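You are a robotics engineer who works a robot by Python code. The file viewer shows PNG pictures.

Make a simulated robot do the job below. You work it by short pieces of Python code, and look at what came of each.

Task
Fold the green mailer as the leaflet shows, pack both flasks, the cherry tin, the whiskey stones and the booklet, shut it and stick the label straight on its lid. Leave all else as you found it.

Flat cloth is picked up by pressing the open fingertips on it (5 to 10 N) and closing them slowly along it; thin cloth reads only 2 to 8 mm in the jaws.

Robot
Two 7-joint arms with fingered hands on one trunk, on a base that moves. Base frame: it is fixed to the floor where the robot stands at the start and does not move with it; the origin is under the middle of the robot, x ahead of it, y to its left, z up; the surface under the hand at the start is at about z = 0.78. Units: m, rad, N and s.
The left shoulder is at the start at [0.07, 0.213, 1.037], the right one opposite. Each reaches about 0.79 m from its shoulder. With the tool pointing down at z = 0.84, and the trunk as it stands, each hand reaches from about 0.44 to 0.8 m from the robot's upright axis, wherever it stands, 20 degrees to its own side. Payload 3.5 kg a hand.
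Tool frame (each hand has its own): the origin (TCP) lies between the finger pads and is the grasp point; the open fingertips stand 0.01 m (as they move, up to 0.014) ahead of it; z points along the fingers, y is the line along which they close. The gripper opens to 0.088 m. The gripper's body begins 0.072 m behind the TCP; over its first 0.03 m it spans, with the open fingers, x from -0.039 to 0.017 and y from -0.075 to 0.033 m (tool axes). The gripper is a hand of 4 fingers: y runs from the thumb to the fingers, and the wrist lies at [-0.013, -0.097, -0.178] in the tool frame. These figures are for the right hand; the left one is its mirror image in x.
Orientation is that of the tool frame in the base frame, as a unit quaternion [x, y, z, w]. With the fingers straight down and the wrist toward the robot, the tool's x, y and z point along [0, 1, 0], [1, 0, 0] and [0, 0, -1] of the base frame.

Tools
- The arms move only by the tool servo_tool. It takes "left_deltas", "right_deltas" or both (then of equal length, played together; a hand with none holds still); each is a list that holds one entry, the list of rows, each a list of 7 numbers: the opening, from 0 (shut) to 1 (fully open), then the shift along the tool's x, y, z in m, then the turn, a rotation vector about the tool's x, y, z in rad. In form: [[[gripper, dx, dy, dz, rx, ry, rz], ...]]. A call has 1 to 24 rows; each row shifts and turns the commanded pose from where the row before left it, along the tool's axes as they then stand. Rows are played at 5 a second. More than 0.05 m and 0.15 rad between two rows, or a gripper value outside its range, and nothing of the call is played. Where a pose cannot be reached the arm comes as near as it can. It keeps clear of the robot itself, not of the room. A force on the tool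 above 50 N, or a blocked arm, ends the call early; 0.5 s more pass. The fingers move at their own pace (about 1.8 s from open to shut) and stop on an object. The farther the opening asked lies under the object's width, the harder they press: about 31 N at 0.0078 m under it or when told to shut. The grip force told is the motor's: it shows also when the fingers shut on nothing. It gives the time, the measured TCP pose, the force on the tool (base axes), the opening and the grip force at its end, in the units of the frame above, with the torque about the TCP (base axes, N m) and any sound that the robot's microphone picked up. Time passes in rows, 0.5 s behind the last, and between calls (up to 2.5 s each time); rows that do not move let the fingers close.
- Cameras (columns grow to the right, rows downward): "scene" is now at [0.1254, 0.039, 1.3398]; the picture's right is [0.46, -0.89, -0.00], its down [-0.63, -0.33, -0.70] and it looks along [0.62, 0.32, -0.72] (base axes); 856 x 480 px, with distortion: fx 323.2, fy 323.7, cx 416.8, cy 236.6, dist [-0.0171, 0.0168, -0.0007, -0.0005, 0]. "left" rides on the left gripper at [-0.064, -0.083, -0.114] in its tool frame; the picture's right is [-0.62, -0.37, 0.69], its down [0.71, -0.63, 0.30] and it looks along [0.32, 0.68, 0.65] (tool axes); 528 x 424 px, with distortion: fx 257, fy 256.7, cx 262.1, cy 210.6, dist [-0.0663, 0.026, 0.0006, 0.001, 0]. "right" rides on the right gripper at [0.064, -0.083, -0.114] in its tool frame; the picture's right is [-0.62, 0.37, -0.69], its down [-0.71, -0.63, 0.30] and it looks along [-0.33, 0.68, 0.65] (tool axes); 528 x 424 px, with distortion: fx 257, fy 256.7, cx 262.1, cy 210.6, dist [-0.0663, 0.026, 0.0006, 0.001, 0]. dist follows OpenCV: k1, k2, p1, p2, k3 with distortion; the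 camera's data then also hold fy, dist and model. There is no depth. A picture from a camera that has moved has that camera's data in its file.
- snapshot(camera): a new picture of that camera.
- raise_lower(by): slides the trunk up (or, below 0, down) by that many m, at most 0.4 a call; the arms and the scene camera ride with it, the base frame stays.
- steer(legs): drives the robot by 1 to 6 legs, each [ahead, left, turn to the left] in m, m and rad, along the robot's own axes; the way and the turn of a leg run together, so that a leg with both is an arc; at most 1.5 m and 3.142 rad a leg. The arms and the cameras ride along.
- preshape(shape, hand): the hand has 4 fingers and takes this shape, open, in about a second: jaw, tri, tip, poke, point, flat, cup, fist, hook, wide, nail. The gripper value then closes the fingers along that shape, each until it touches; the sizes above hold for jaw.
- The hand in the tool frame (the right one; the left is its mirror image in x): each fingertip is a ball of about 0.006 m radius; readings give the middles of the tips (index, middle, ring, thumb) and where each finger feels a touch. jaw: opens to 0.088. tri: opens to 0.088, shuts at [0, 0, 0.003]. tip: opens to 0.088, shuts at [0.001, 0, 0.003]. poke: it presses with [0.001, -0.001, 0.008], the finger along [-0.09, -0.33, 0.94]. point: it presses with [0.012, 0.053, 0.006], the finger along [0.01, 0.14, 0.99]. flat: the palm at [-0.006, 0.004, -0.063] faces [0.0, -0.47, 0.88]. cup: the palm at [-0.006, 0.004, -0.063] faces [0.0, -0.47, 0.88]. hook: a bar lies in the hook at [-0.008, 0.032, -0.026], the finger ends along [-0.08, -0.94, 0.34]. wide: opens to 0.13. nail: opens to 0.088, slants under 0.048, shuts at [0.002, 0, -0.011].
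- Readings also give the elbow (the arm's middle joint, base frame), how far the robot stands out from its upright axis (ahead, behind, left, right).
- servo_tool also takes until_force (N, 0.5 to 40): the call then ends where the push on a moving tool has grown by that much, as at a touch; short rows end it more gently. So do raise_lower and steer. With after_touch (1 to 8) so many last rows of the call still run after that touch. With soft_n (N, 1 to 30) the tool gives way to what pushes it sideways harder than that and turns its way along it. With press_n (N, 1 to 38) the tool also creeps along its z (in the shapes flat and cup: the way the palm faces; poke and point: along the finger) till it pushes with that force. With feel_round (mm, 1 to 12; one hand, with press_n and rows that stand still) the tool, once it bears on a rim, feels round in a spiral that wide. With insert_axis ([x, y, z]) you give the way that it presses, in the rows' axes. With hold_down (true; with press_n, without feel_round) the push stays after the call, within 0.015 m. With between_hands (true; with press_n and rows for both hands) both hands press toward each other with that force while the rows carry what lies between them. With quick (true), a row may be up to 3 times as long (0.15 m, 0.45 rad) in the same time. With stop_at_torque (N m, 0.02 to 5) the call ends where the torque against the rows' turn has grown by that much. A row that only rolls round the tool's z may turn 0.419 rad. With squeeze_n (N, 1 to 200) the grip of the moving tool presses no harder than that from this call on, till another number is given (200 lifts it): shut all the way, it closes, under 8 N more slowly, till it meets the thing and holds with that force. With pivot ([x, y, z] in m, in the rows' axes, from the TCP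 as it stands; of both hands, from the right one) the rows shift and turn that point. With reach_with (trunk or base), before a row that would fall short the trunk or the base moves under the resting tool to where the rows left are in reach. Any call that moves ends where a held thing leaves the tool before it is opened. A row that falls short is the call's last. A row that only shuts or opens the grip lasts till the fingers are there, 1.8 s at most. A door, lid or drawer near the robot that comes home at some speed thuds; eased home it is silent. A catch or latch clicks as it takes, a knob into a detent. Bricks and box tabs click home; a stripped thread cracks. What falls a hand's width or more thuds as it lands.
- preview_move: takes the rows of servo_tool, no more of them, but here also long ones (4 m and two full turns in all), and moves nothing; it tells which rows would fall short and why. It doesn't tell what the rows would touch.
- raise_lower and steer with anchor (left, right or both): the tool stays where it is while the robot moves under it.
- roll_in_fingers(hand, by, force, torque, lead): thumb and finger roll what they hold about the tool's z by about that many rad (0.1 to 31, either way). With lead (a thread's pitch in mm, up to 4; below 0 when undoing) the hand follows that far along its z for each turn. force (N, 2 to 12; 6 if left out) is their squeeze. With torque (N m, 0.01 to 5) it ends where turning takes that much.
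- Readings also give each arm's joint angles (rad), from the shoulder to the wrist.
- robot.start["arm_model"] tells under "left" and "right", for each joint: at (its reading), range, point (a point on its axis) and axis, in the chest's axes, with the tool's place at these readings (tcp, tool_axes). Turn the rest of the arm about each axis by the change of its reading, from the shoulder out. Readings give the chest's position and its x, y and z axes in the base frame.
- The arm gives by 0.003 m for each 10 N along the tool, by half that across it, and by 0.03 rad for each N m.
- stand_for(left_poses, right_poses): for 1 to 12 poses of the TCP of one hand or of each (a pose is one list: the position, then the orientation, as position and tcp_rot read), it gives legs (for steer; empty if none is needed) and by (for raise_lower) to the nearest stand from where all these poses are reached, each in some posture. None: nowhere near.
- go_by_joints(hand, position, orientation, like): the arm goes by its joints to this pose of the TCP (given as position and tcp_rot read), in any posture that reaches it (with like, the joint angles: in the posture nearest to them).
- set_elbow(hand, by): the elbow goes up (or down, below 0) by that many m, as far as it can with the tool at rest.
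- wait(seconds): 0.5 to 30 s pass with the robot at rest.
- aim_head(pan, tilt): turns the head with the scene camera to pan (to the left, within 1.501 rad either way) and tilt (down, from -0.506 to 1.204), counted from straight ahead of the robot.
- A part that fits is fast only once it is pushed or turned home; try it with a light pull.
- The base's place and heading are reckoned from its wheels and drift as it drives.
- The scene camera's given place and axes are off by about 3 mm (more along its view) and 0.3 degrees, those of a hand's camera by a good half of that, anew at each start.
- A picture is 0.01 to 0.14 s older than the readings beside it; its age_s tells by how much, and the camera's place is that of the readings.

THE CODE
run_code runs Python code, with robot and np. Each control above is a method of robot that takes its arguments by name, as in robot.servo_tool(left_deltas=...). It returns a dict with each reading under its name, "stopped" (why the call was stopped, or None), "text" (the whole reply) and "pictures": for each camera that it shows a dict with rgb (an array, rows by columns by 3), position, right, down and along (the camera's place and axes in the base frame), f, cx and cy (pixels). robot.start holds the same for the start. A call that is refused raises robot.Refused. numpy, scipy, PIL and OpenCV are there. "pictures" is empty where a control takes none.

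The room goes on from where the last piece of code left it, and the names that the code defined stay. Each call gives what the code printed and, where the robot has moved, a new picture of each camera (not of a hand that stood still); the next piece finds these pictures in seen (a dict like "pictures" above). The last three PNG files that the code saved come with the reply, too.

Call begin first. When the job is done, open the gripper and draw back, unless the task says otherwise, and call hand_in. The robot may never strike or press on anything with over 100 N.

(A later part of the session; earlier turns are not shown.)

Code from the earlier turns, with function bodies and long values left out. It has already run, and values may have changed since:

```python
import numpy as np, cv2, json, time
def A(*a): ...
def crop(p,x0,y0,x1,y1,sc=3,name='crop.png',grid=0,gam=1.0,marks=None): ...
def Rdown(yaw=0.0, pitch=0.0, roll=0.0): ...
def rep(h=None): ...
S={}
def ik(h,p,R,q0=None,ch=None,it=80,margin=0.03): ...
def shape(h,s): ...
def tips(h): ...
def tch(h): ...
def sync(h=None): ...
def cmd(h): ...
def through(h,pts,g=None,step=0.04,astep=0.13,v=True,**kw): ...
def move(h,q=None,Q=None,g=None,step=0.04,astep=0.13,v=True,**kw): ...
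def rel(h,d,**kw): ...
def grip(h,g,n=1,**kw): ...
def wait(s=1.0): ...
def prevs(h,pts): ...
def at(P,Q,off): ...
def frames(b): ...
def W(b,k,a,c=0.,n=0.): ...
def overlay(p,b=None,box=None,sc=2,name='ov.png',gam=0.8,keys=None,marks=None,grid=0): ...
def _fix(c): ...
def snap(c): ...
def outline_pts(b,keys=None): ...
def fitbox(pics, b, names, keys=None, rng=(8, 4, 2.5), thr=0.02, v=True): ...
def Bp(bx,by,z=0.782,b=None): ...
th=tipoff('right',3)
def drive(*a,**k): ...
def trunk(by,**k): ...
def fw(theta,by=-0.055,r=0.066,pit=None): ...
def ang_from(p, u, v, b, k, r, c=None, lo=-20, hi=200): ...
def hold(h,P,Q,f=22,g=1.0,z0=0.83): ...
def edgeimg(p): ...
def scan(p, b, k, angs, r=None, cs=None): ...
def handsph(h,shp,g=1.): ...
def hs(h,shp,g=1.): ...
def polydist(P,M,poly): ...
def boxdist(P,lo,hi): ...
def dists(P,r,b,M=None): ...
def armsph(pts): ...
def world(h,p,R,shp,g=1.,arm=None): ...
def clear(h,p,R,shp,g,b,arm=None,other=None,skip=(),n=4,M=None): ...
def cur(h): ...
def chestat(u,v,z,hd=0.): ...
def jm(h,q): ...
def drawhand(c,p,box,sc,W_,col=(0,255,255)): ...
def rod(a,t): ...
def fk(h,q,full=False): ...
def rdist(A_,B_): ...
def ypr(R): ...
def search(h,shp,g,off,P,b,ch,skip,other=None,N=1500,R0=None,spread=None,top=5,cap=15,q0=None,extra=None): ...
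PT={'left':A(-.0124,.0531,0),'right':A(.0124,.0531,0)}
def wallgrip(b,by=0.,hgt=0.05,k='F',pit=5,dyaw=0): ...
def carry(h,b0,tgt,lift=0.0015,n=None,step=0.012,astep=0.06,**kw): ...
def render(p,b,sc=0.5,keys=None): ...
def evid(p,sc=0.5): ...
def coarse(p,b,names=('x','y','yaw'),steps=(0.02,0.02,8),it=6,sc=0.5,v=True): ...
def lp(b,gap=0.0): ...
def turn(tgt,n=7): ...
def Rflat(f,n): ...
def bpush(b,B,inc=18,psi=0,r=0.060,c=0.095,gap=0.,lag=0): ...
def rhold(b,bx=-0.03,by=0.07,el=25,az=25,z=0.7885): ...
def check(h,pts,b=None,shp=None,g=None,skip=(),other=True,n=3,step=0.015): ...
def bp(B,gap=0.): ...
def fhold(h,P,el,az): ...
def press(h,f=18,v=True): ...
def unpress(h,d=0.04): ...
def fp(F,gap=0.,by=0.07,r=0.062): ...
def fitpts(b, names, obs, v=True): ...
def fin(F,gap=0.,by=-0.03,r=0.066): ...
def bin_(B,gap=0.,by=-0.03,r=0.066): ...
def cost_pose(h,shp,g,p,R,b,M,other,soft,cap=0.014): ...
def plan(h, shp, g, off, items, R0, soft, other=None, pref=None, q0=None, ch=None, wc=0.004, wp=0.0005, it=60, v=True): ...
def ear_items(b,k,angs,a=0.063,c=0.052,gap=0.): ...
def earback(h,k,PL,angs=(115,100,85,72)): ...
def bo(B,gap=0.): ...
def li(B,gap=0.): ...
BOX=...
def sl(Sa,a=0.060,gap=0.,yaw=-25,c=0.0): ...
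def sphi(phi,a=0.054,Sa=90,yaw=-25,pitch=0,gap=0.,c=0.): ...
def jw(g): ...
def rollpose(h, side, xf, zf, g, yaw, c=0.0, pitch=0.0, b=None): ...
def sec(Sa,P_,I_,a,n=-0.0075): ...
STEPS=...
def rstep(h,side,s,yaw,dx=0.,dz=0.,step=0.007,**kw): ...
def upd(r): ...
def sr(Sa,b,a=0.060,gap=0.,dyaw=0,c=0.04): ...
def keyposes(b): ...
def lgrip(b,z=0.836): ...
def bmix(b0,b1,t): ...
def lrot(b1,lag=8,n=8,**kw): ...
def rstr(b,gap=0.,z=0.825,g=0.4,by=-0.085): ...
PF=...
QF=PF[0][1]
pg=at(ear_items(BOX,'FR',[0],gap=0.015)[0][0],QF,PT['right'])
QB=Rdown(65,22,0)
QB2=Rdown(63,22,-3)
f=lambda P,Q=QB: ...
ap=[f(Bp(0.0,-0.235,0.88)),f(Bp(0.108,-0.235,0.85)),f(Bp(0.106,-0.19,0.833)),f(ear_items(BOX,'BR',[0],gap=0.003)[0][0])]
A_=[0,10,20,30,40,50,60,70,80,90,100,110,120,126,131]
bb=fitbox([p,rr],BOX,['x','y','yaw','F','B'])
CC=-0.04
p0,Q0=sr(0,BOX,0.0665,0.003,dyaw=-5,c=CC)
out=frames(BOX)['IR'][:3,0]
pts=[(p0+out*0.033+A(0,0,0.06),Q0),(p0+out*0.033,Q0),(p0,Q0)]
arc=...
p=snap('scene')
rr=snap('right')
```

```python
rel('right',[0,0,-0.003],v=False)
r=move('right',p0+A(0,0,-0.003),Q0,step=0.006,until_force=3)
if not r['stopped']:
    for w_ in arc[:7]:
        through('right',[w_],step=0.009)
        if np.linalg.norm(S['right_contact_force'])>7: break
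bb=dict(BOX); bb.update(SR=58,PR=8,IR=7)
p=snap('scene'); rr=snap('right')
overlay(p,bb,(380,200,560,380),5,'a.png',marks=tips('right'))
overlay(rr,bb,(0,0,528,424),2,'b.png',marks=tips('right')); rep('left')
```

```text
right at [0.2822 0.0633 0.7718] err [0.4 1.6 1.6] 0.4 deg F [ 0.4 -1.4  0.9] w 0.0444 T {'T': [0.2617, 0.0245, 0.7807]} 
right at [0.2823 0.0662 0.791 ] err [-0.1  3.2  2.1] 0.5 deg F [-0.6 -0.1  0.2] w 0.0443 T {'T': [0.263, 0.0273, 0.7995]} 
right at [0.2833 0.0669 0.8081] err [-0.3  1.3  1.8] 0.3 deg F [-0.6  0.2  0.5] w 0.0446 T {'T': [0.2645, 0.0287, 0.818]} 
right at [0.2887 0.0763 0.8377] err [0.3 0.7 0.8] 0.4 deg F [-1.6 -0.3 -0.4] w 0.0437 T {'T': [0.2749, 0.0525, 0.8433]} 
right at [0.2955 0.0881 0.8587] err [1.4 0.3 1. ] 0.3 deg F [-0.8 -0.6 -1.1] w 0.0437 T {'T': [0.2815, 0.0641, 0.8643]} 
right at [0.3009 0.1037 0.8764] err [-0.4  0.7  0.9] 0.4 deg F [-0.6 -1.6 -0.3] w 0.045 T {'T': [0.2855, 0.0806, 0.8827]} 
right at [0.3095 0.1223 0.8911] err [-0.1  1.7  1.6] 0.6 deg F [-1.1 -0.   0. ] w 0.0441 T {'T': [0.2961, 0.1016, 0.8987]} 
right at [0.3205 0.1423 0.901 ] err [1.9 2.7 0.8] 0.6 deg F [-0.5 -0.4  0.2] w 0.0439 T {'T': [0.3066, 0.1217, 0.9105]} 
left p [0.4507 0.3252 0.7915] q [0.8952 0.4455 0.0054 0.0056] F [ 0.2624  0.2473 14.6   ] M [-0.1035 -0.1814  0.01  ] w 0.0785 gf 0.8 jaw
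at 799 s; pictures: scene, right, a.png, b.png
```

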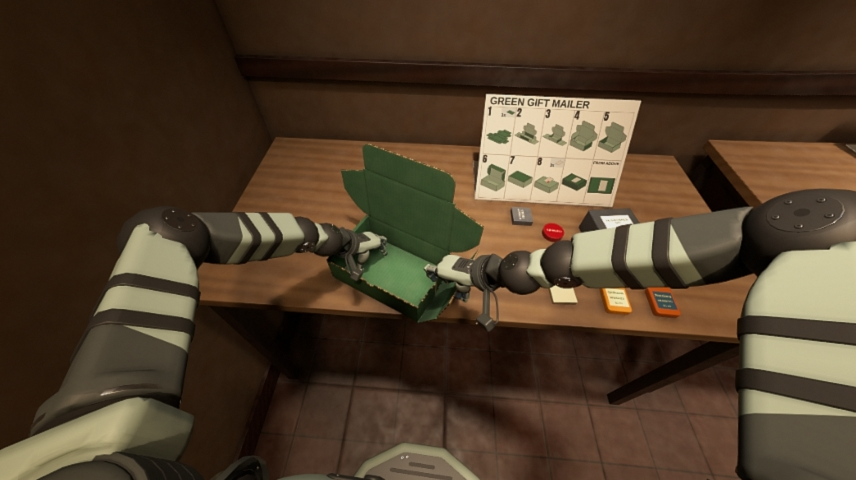

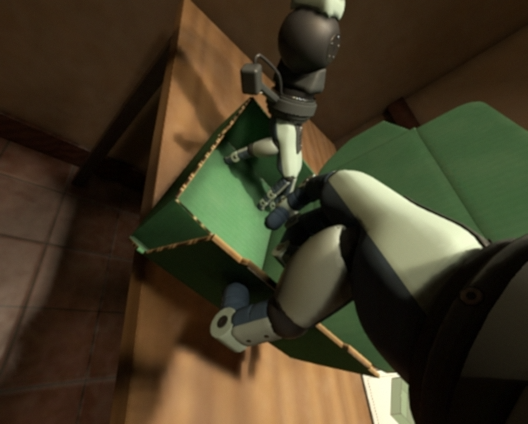

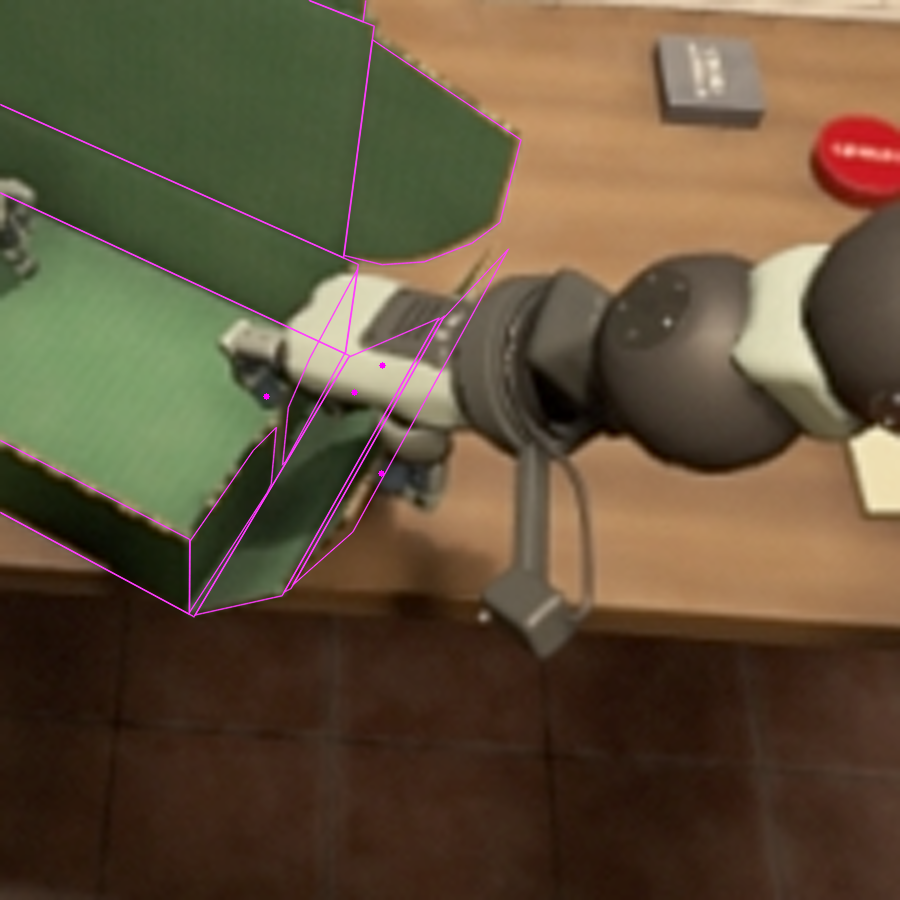

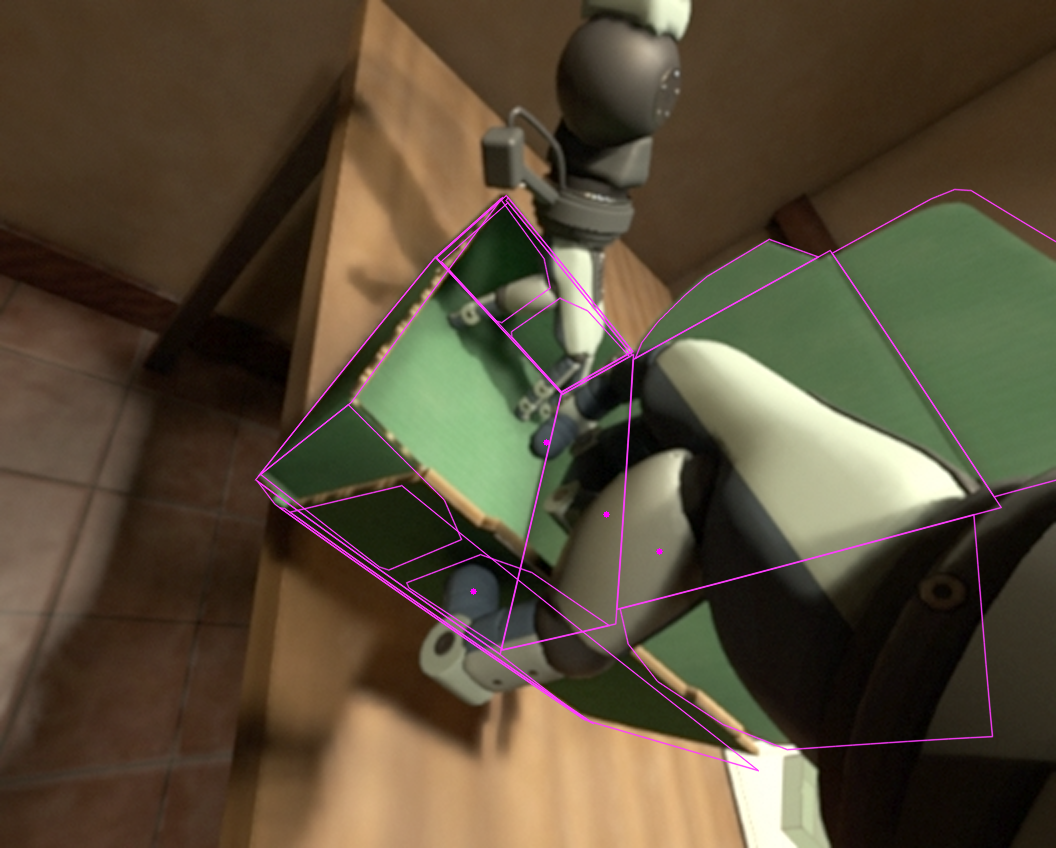

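```python
def rphi(phi,a=0.055,Sa=90,gap=0.,c=-0.035):
    bb=dict(BOX); bb.update(SR=Sa,PR=phi*0.75,IR=phi*0.25); Q=Rdown(90+BOX['yaw']-5,0); return at(W(bb,'IR',a,c,-0.0075-gap),Q,th),Q,bb
for phi in (20,50,80,100):
    p_,Q,bb=rphi(phi); print(phi,clear('right',p_,Q,'nail',0.5,bb,other=cur('left'),skip=[('IR',['T3'])]))
ok=True
for w_ in arc[7:]+[rphi(f)[:2] for f in (20,35,50,65,80)]:
    through('right',[w_],step=0.008)
    if np.linalg.norm(S['right_contact_force'])>7: ok=False; break
bb=rphi(80)[2]
p=snap('scene'); rr=snap('right')
overlay(p,bb,(340,200,540,380),5,'a.png',marks=tips('right'))
overlay(rr,bb,(0,0,528,424),2,'b.png',marks=tips('right')); rep('left')
```

```text
20 [(7.5, 'IR', 'R2'), (54.8, 'SR', 'T3'), (61.6, 'FR', 'T3'), (66.9, 'other', 'I2')]
50 [(6.2, 'IR', 'M2'), (49.3, 'other', 'I2'), (52.3, 'SR', 'T2'), (58.5, 'FR', 'T2')]
80 [(10.9, 'IR', 'T2'), (30.5, 'other', 'I1'), (42.3, 'SR', 'T2'), (43.9, 'F', 'T3')]
100 [(5.0, 'IR', 'T2'), (25.3, 'other', 'I1'), (36.8, 'SR', 'T2'), (37.4, 'F', 'T2')]
right at [0.3289 0.1617 0.9089] err [0.7 1.6 1.9] 0.4 deg F [ 0.7 -0.8  1. ] w 0.0439 T {'T': [0.3152, 0.1415, 0.9172]} 
right at [0.3384 0.1833 0.9128] err [0.3 2.1 2.2] 0.5 deg F [-0.6 -0.4 -0.2] w 0.0443 T {'T': [0.326, 0.1642, 0.923]} 
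right at [0.346  0.1985 0.9122] err [0.7 2.  1.2] 0.6 deg F [-0.6 -1.1  0.2] w 0.0447 T {'T': [0.3339, 0.1788, 0.9222]} 
right at [0.358  0.2108 0.9118] err [1.3 1.9 1. ] 0.6 deg F [-1.1 -1.1 -0.3] w 0.0449 T {'T': [0.3452, 0.1895, 0.9193]} 
right at [0.3647 0.2241 0.9058] err [1.6 1.7 0.4] 0.6 deg F [-2.  -1.7  0.4] w 0.0438 T {'T': [0.3536, 0.2002, 0.9096]} 
right at [0.3688 0.2361 0.8982] err [0.1 1.9 1.7] 0.6 deg F [-0.8 -1.4  0.7] w 0.0443 T {'T': [0.359, 0.213, 0.9024]} 
right at [0.3744 0.2464 0.8873] err [1.3 2.8 2.8] 0.5 deg F [-0.9  0.   2.5] w 0.0443 T {'T': [0.364, 0.2232, 0.8908]} 
right at [0.3764 0.2515 0.8729] err [0.3 1.6 2.7] 0.5 deg F [-1.  -1.   1.3] w 0.0445 T {'T': [0.3654, 0.2289, 0.8772]} 
left p [0.4507 0.3255 0.7915] q [0.8958 0.4443 0.0054 0.0056] F [ 0.4872 -0.1125 15.1   ] M [-0.1132 -0.1791  0.04  ] w 0.0786 gf 0.6 jaw
at 806 s; pictures: scene, right, a.png, b.png
```

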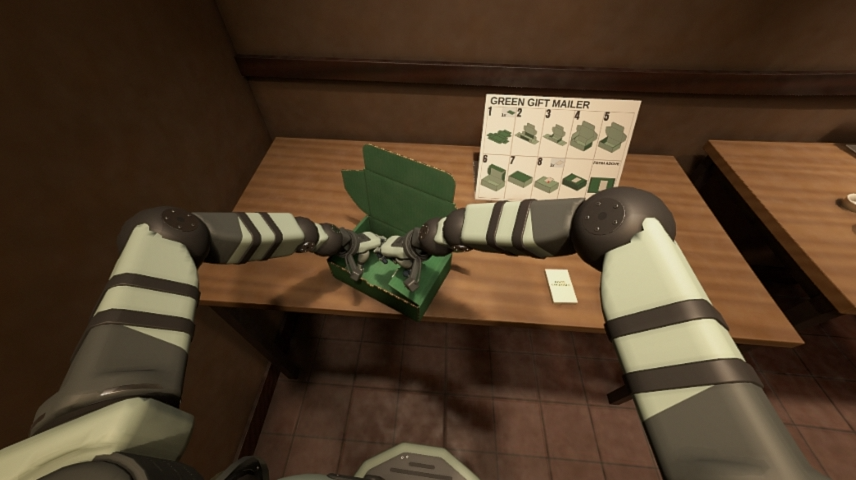

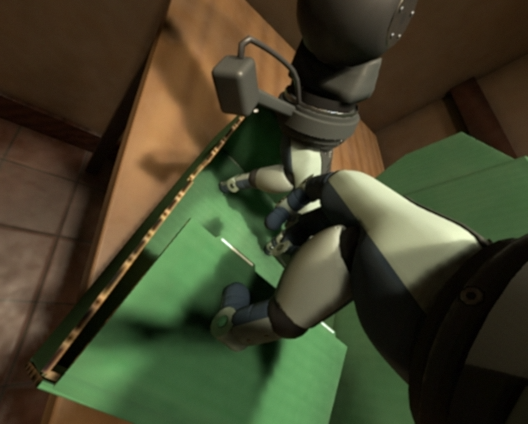

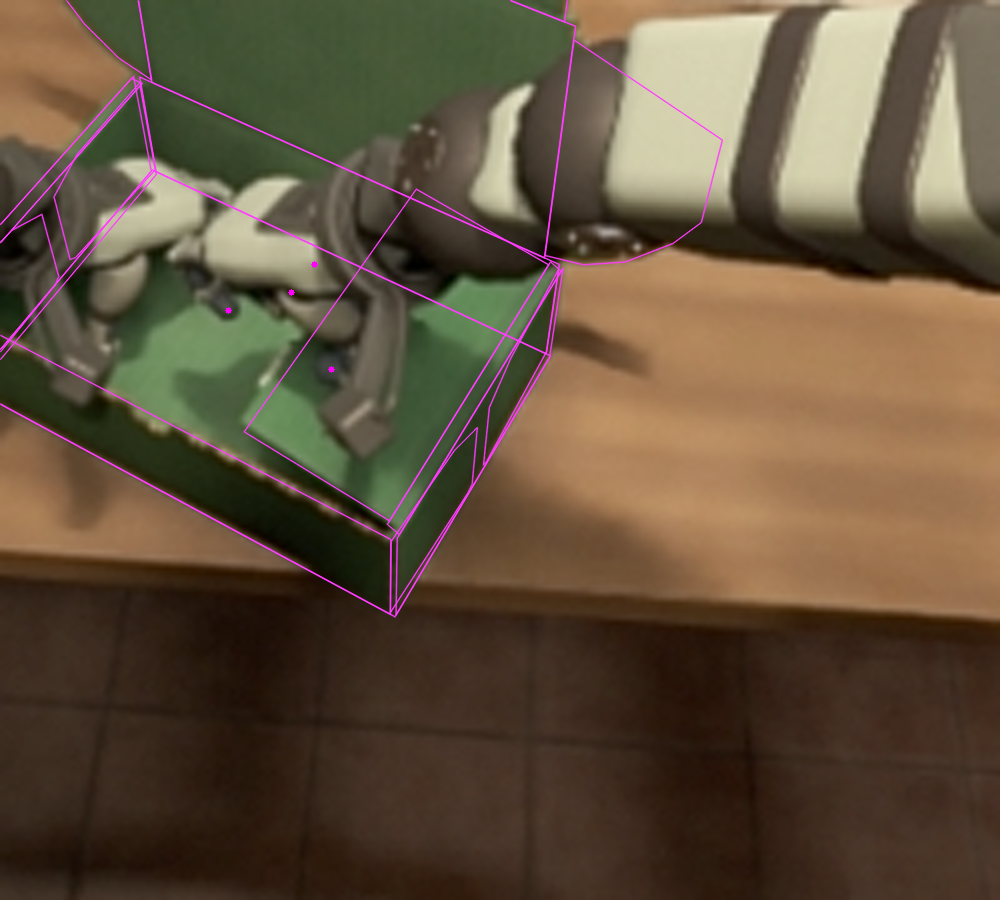

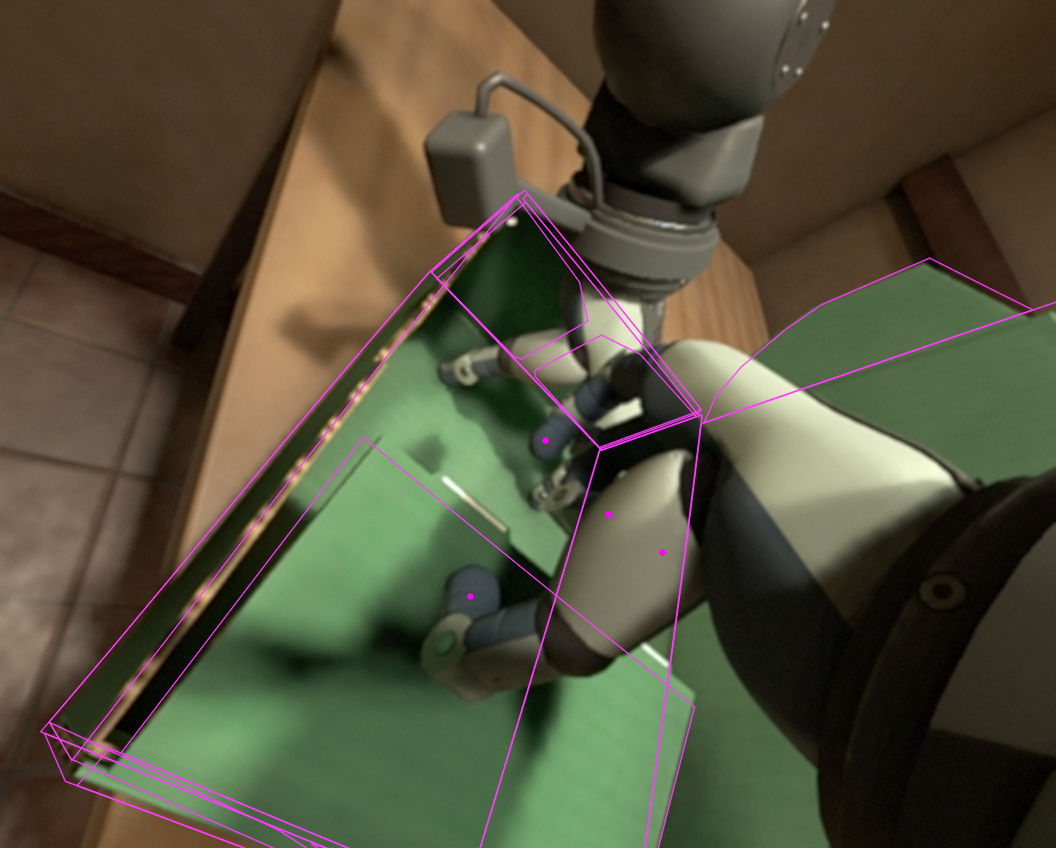

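```python
for phi in (92,103):
    through('right',[rphi(phi,a=0.057)[:2]],step=0.006)
through('right',[rphi(80,a=0.056)[:2],rphi(55,a=0.056)[:2],rphi(40,a=0.056,Sa=80)[:2]],step=0.01)
BOX.update(SR=70,PR=55,IR=13); YR=90+BOX['yaw']+1
xf,zf=sec(70,55,13,0.055); pS,QS,_=rollpose('right','R',xf-0.01,zf+0.035,1.0,YR)
lft=Bp(0,1)-Bp(0,0)
up=[(cmd('right')[0]-lft*0.015+A(0,0,0.05),cmd('right')[1]),(pS+A(0,0,0.01),QS)]
check('right',up,skip=[('IR',['T3'])])
q=np.array(S['right_joint angles'])
for Sa,P_,I_,a,g in STEPS[::2]:
    xf,zf=sec(Sa,P_,I_,a); p_,Q,g=rollpose('right','R',xf,zf,g,YR); bb=dict(BOX); bb.update(SR=Sa,PR=P_,IR=I_)
    q,e,an,arm=ik('right',p_,Q,q)
    print(Sa,P_+I_,clear('right',p_,Q,'jaw',g,bb,arm,other=cur('left'),skip=[('IR',['I3','M3','R3']),('SR',['T3']),('FR',['T3']),('BR',['T3'])]),'%.3f'%e,jm('right',q))
if prevs('right',up):
    through('right',up,step=0.02); shape('right','jaw'); sync('right'); rep('right')
rr=snap('right'); overlay(rr,BOX,(0,0,528,424),2,'b.png',marks=tips('right'))
```

```text
right at [0.3792 0.2561 0.8589] err [1.  1.8 1.1] 0.6 deg F [-0.7 -0.2  1.7] w 0.0444 T {'T': [0.3683, 0.2334, 0.8635]} 
right at [0.3791 0.2562 0.8482] err [0.8 1.6 2.4] 0.6 deg F [-0.1 -0.1  2.1] w 0.0448 T {'T': [0.3661, 0.229, 0.853]} 
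right at [0.3563 0.2077 0.9094] err [1.1 2.  2. ] 0.6 deg F [-0.5 -0.3  0.2] w 0.0444  
check right [(28.2, 'IR', 'M2'), (60.0, 'LR', 'R1'), (63.9, 'L', 'palm')] ik 0.000 [ 2.1   0.33  0.63  1.79  0.11 -0.18 -1.23]
70 68 [(7.1, 'IR', 'M2'), (48.1, 'FR', 'I3'), (50.1, 'BR', 'R3'), (51.4, 'LR', 'palm')] 0.000 (0.67, 2)
90 90 [(13.3, 'IR', 'M2'), (30.0, 'SR', 'T2'), (41.2, 'FR', 'T2'), (43.5, 'LR', 'ring')] 0.000 (0.51, 2)
90 120 [(5.9, 'SR', 'T2'), (11.4, 'IR', 'I2'), (13.0, 'FR', 'T2'), (18.8, 'BR', 'T2')] 0.000 (0.48, 2)
90 150 [(3.2, 'SR', 'T1'), (6.4, 'FR', 'T2'), (9.4, 'IR', 'T1'), (11.8, 'BR', 'T2')] 0.000 (0.48, 2)
90 178 [(4.7, 'IR', 'I2'), (5.3, 'FR', 'T2'), (5.4, 'SR', 'T2'), (9.0, 'BR', 'R3')] 0.000 (0.5, 2)
right at [0.3404 0.1198 0.9539] err [0.7 2.6 1.6] 0.4 deg F [-0.8 -0.6  1.3] w 0.0444  
right p [0.3401 0.1198 0.9537] q [ 0.2139  0.9768 -0.0008 -0.0021] F [-0.8769  0.2025  0.7   ] M [ 0.0217  0.0052 -0.02  ] w 0.0794 gf 0.0 jaw
at 813 s; pictures: scene, right, b.png
```

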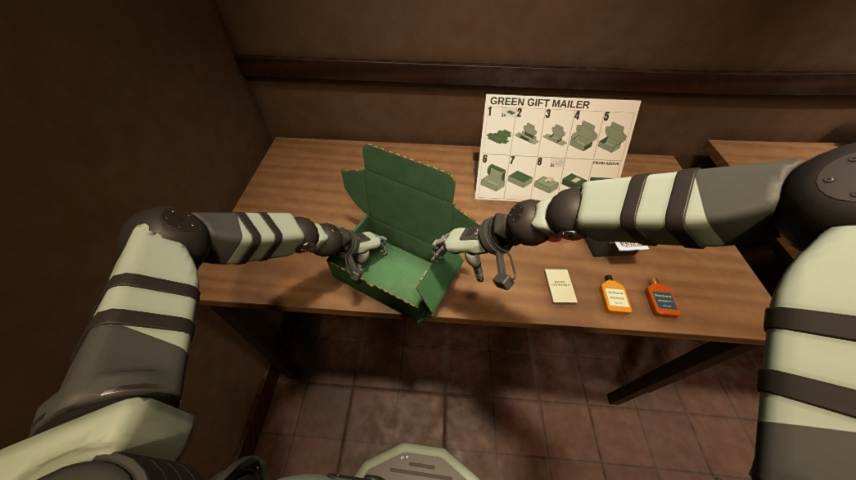

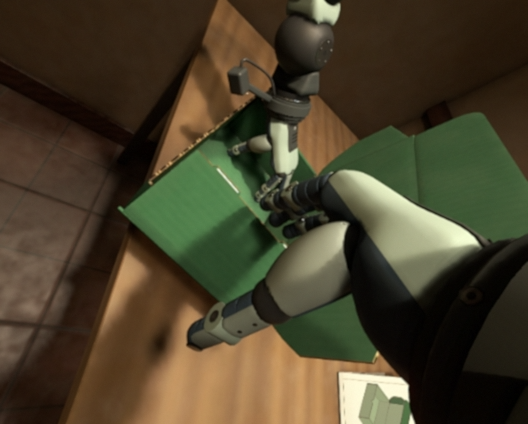

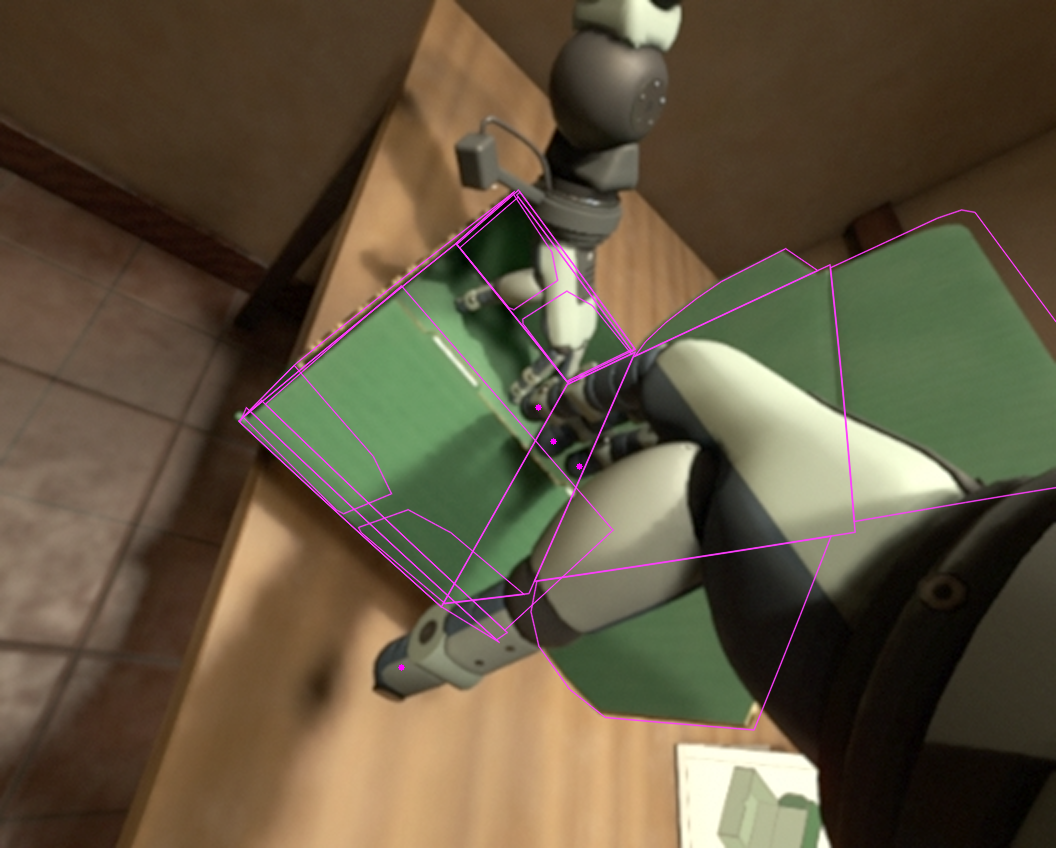

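```python
sync('right'); grip('right',1.0,squeeze_n=14)
rstep('right','R',(70,52,10,0.053,1.0),YR,step=0.012)
for s in STEPS[1:8]:
    r=rstep('right','R',s,YR,step=0.007,dz=(0.001 if s[2]>50 else 0)); print('   gf',S['right_grip_force'])
    if r['stopped'] or np.linalg.norm(S['right_contact_force'])>9: break
bb=dict(BOX); bb.update(SR=90,PR=90,IR=75)
rr=snap('right'); p=snap('scene'); l=snap('left')
overlay(rr,bb,(0,0,528,424),2,'b.png',marks=tips('right')); crop(p,340,200,500,340,6,'a.png',gam=0.7); crop(l,328,0,528,200,4,'c.png',gam=0.7); rep()
```

```text
right at [0.3409 0.1202 0.9094] err [-0.4 -0.4 -0.1] 0.3 deg F [-0.3 -0.  -0.3] w 0.0833  
right at [0.3534 0.149  0.8982] err [-1.6 -0.5  0.9] 0.3 deg F [ 0.3 -0.5  0. ] w 0.0833 T {'M': [0.3807, 0.1937, 0.8877]} 
   gf 0.0
right at [0.369  0.1756 0.8748] err [ 1.3 -1.   0.9] 0.4 deg F [-0.2  0.7  1.6] w 0.0738 T {'M': [0.3929, 0.2121, 0.8652]} 
   gf 0.0
right at [0.3711 0.1809 0.8603] err [1.5 0.  2.1] 0.3 deg F [ 0.3 -0.2  2.1] w 0.0636 T {'M': [0.3925, 0.2135, 0.8518]} 
   gf 0.1
right at [0.3699 0.1802 0.844 ] err [ 0.2 -1.   0.8] 0.3 deg F [ 0.  -0.4  0.9] w 0.0596 T {'M': [0.3906, 0.2095, 0.8338]} 
   gf 0.1
right at [0.3697 0.18   0.8324] err [1.  0.7 2.7] 0.5 deg F [1.  0.6 1.8] w 0.0482 T {'I': [0.3774, 0.2081, 0.8259], 'M': [0.389, 0.2051, 0.8234], 'T': [0.3605, 0.16, 0.8299]} 
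   gf 0.0
right at [0.3661 0.1749 0.822 ] err [-0.9 -1.   2.6] 0.3 deg F [-0.3 -1.   2.8] w 0.0377 T {'I': [0.3705, 0.1962, 0.8157], 'R': [0.3954, 0.1842, 0.8195], 'T': [0.359, 0.1596, 0.8203]} 
   gf 7.0
right at [0.3643 0.1693 0.8134] err [ 0.  -1.2  1.5] 0.4 deg F [-1.  -2.3  6.5] w 0.0281 T {'I': [0.3661, 0.1857, 0.8096], 'M': [0.3792, 0.1803, 0.8093], 'R': [0.3917, 0.174, 0.8126], 'T': [0.3606, 0.1599, 0.8129]} 
   gf 13.9
left p [0.4506 0.3255 0.7915] q [0.8958 0.4443 0.0054 0.0056] F [ 0.7719 -1.1019 15.1   ] M [-0.075  -0.1469  0.01  ] w 0.0787 gf 0.7 jaw
right p [0.3643 0.1693 0.8134] q [0.2091 0.9779 0.0007 0.0031] F [-1.0496 -2.3234  6.5   ] M [ 0.0225 -0.036  -0.02  ] w 0.0281 gf 13.9 jaw
at 823 s; pictures: scene, right, b.png, a.png, c.png
```

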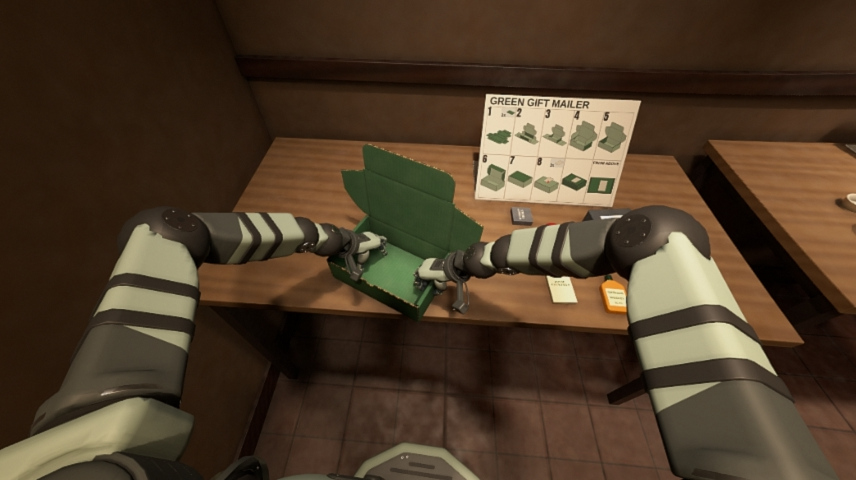

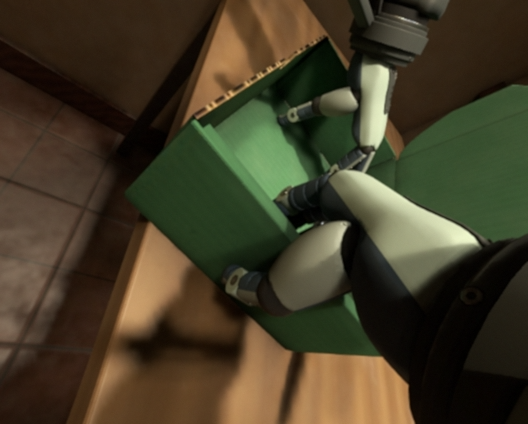

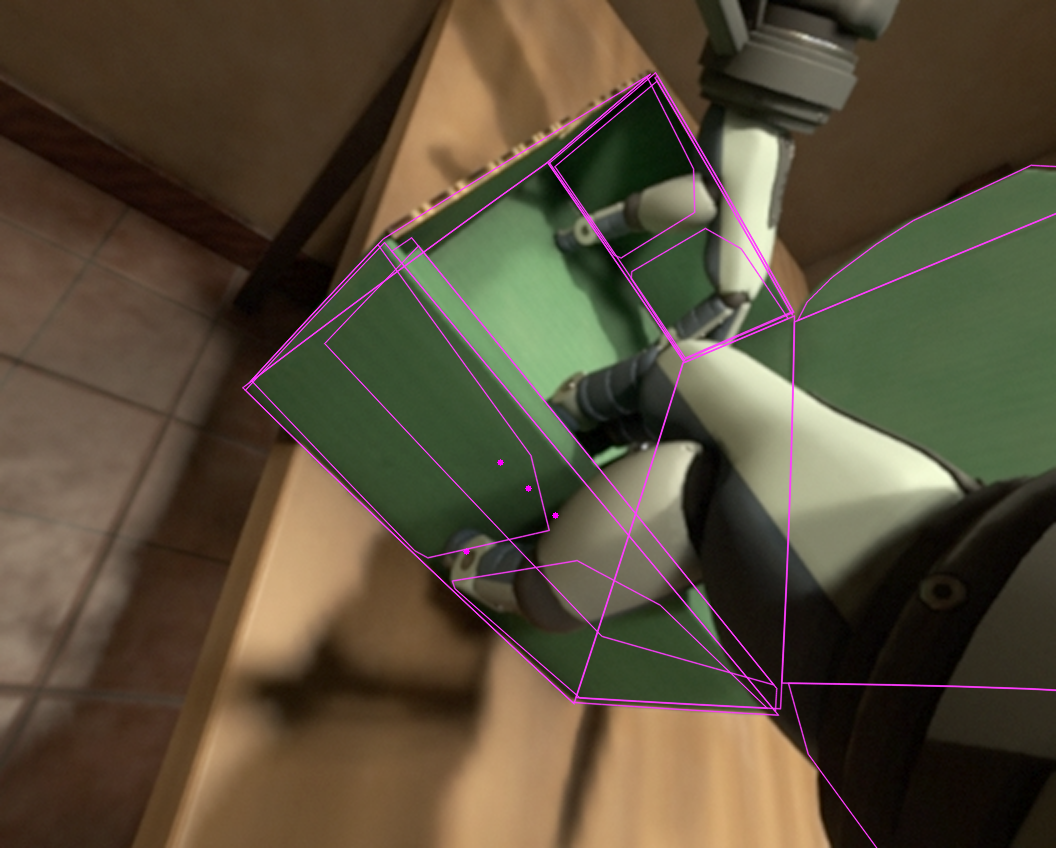

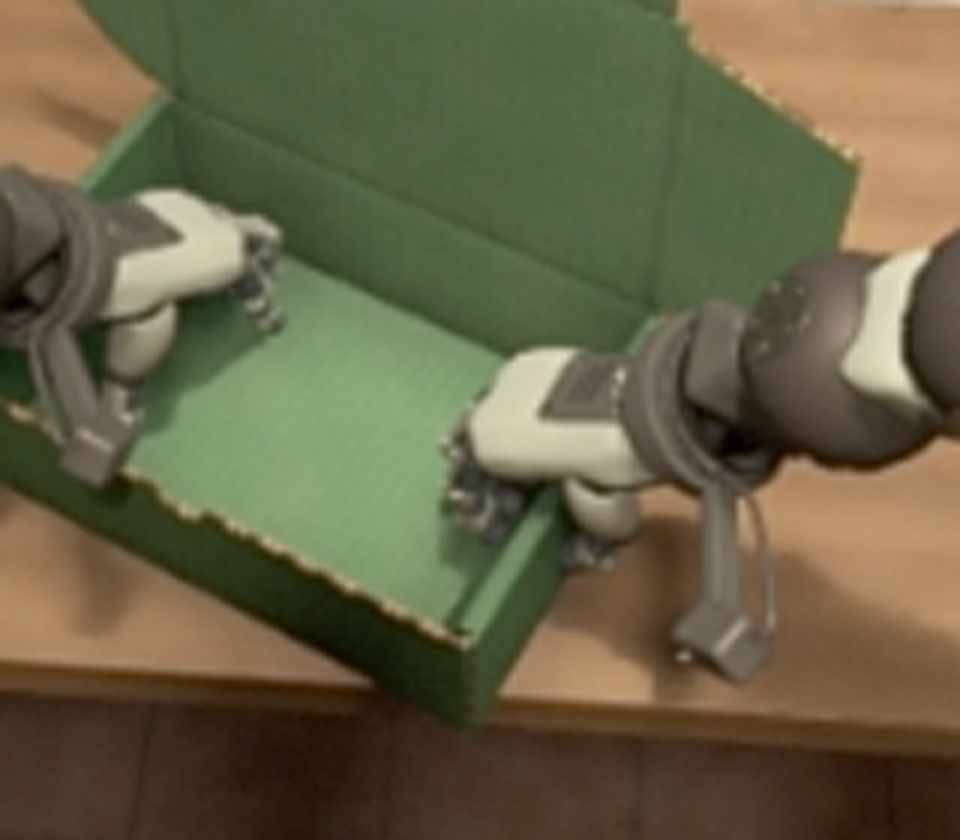

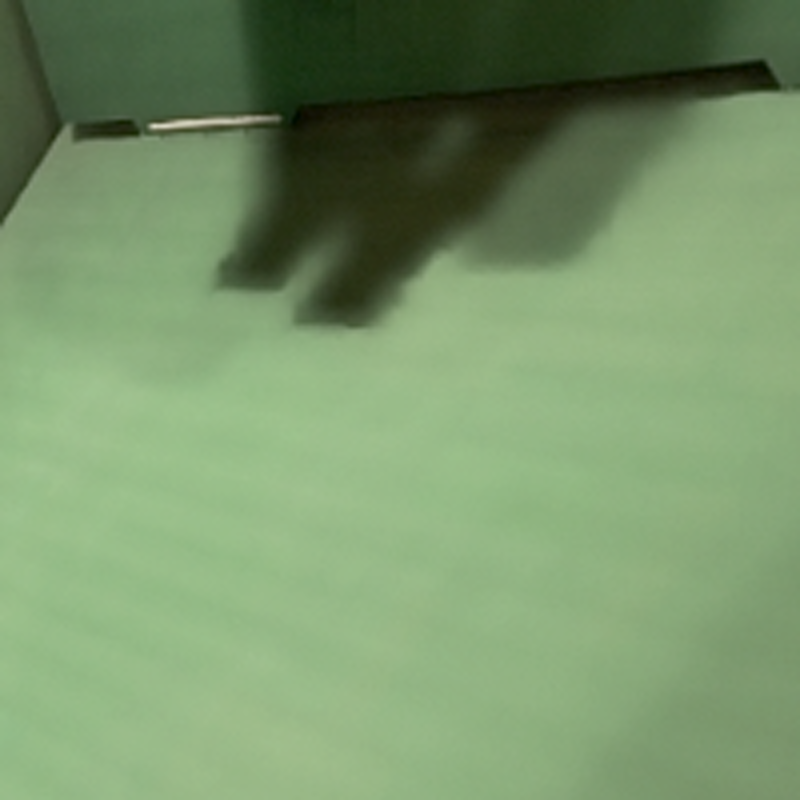

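```python
p_,Q=cmd('right')
r=through('right',[(p_+A(0,0,0.002)-lft*0.003,Q,0.17)],step=0.001,squeeze_n=24); print(S['right_grip_force'])
r=through('right',[(p_+A(0,0,0.003)-lft*0.0055,Q,0.0)],step=0.001,squeeze_n=30); print(S['right_grip_force'])
wait(1.0); rep('right'); print(tch('right'))
l=snap('left'); crop(l,328,0,528,100,5,'c.png',gam=0.7)
```

```text
right at [0.3628 0.1679 0.8146] err [-0.2  0.1  0.7] 0.3 deg F [-0.6  0.2  4.2] w 0.0232 T {'I': [0.365, 0.1851, 0.811], 'M': [0.3775, 0.1783, 0.8115], 'R': [0.3904, 0.1713, 0.8136], 'T': [0.36, 0.1599, 0.813]} 
24.3
right at [0.3626 0.1625 0.8137] err [ 0.7 -3.  -1.2] 0.3 deg F [-2.6 -3.8  0.5] w 0.0178 T {'I': [0.3614, 0.1737, 0.811], 'M': [0.3751, 0.1681, 0.8115], 'R': [0.3878, 0.1622, 0.8135], 'T': [0.3602, 0.161, 0.814]} 
30.0
right p [0.3606 0.1631 0.8138] q [ 0.2071  0.9783 -0.002  -0.0002] F [-3.1034 -4.1071 -0.2   ] M [-0.006  0.063  0.08 ] w 0.0133 gf 30.2 jaw
{'I': array([0.36  , 0.173 , 0.8115]), 'M': array([0.372 , 0.166 , 0.8132]), 'R': array([0.3838, 0.1607, 0.8164]), 'T': array([0.3598, 0.1611, 0.8135])}
at 826 s; pictures: scene, right, c.png
```

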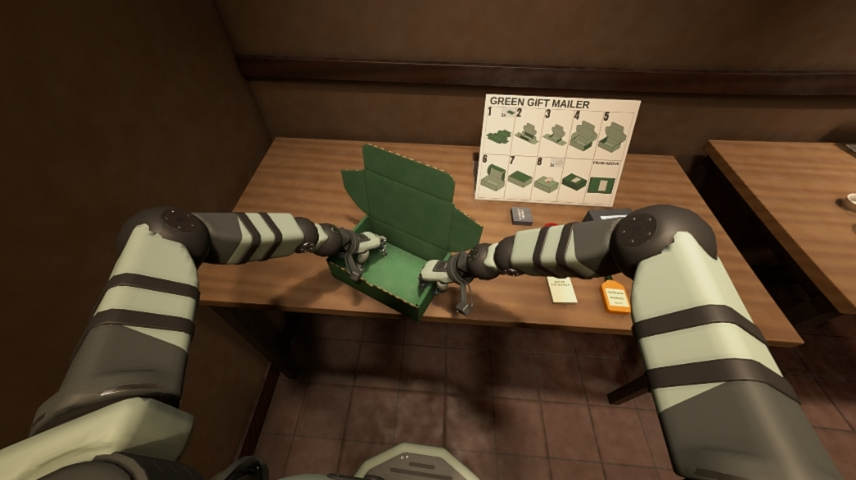

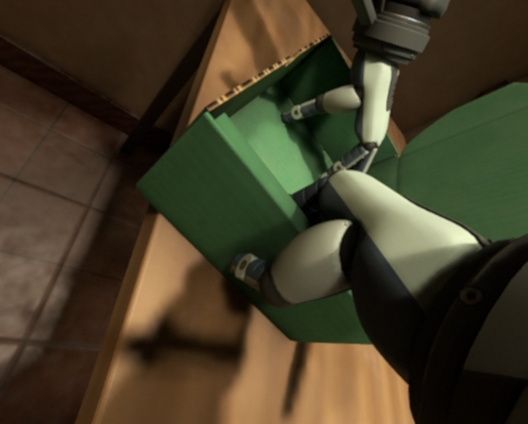

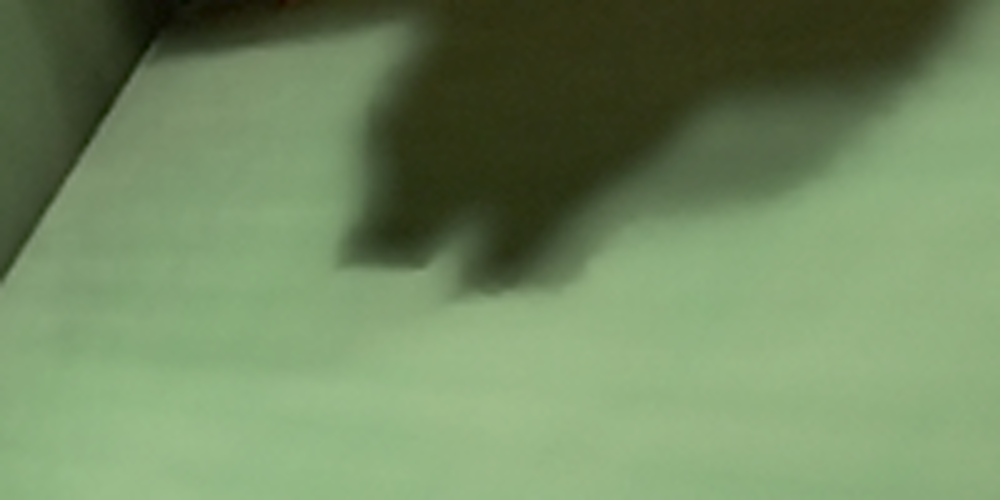

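```python
rel('right',-lft*0.0025,step=0.001); wait(1.5); rep('right'); print(tch('right'))
grip('right',0.35,n=4); rep('right'); print(tch('right'))
rel('right',[0,0,0.035],step=0.012)
unpress('left',0.03); sync('left')
p_,Q=cmd('left'); tgt=[(p_+A(0,0,0.01)-lft*0.02,Rdown(BOX['yaw']-25,0))]
check('left',tgt,n=4)
if prevs('left',tgt): through('left',tgt)
l=snap('left'); crop(l,228,0,528,200,4,'c.png',gam=0.6)
rr=snap('right'); BOX.update(SR=90,PR=90,IR=90); overlay(rr,BOX,(0,0,528,424),2,'b.png')
```

```text
right at [0.3602 0.1627 0.814 ] err [-0.7 -0.6 -0.9] 0.4 deg F [-1.7 -2.1 -0.5] w 0.013 T {'I': [0.3618, 0.1718, 0.8113], 'M': [0.3719, 0.1665, 0.8127], 'R': [0.3834, 0.1603, 0.8154], 'T': [0.36, 0.1617, 0.8141]} 
right p [0.3605 0.1616 0.814 ] q [ 0.2071  0.9783 -0.001  -0.0001] F [-1.9788 -0.5695  0.8   ] M [0.0532 0.0082 0.07  ] w 0.0129 gf 30.4 jaw
{'I': array([0.3631, 0.169 , 0.8114]), 'M': array([0.3713, 0.1655, 0.8126]), 'R': array([0.3847, 0.159 , 0.8154]), 'T': array([0.3598, 0.1595, 0.8137])}
   >> heard : click, click
   SOUND: heard: click, click
right p [0.3609 0.1635 0.8162] q [0.2091 0.9779 0.0008 0.0021] F [-0.0824  0.5322  0.    ] M [0.0045 0.0195 0.    ] w 0.0295 gf 0.1 jaw
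None
right at [0.362  0.1633 0.8501] err [1.1 0.  0.2] 0.3 deg F [-0.5  0.6  0.4] w 0.0295  
   >> stopped in row 6 (left hand) : the held thing left the tool; the commanded pose is now the measured one
check left [(5.8, 'base', 'M3'), (8.0, 'table', 'M3'), (18.8, 'B', 'R1'), (24.7, 'L', 'R1')] ik 0.000 [ 1.6   0.54  0.74  1.31  0.12 -0.15 -1.42]
left at [0.4395 0.3086 0.8056] err [ 0.8 -0.5  1.8] 0.1 deg F [ 0.3 -0.1  0.5] w 0.0808
at 835 s; pictures: scene, right, left, c.png, b.png
```

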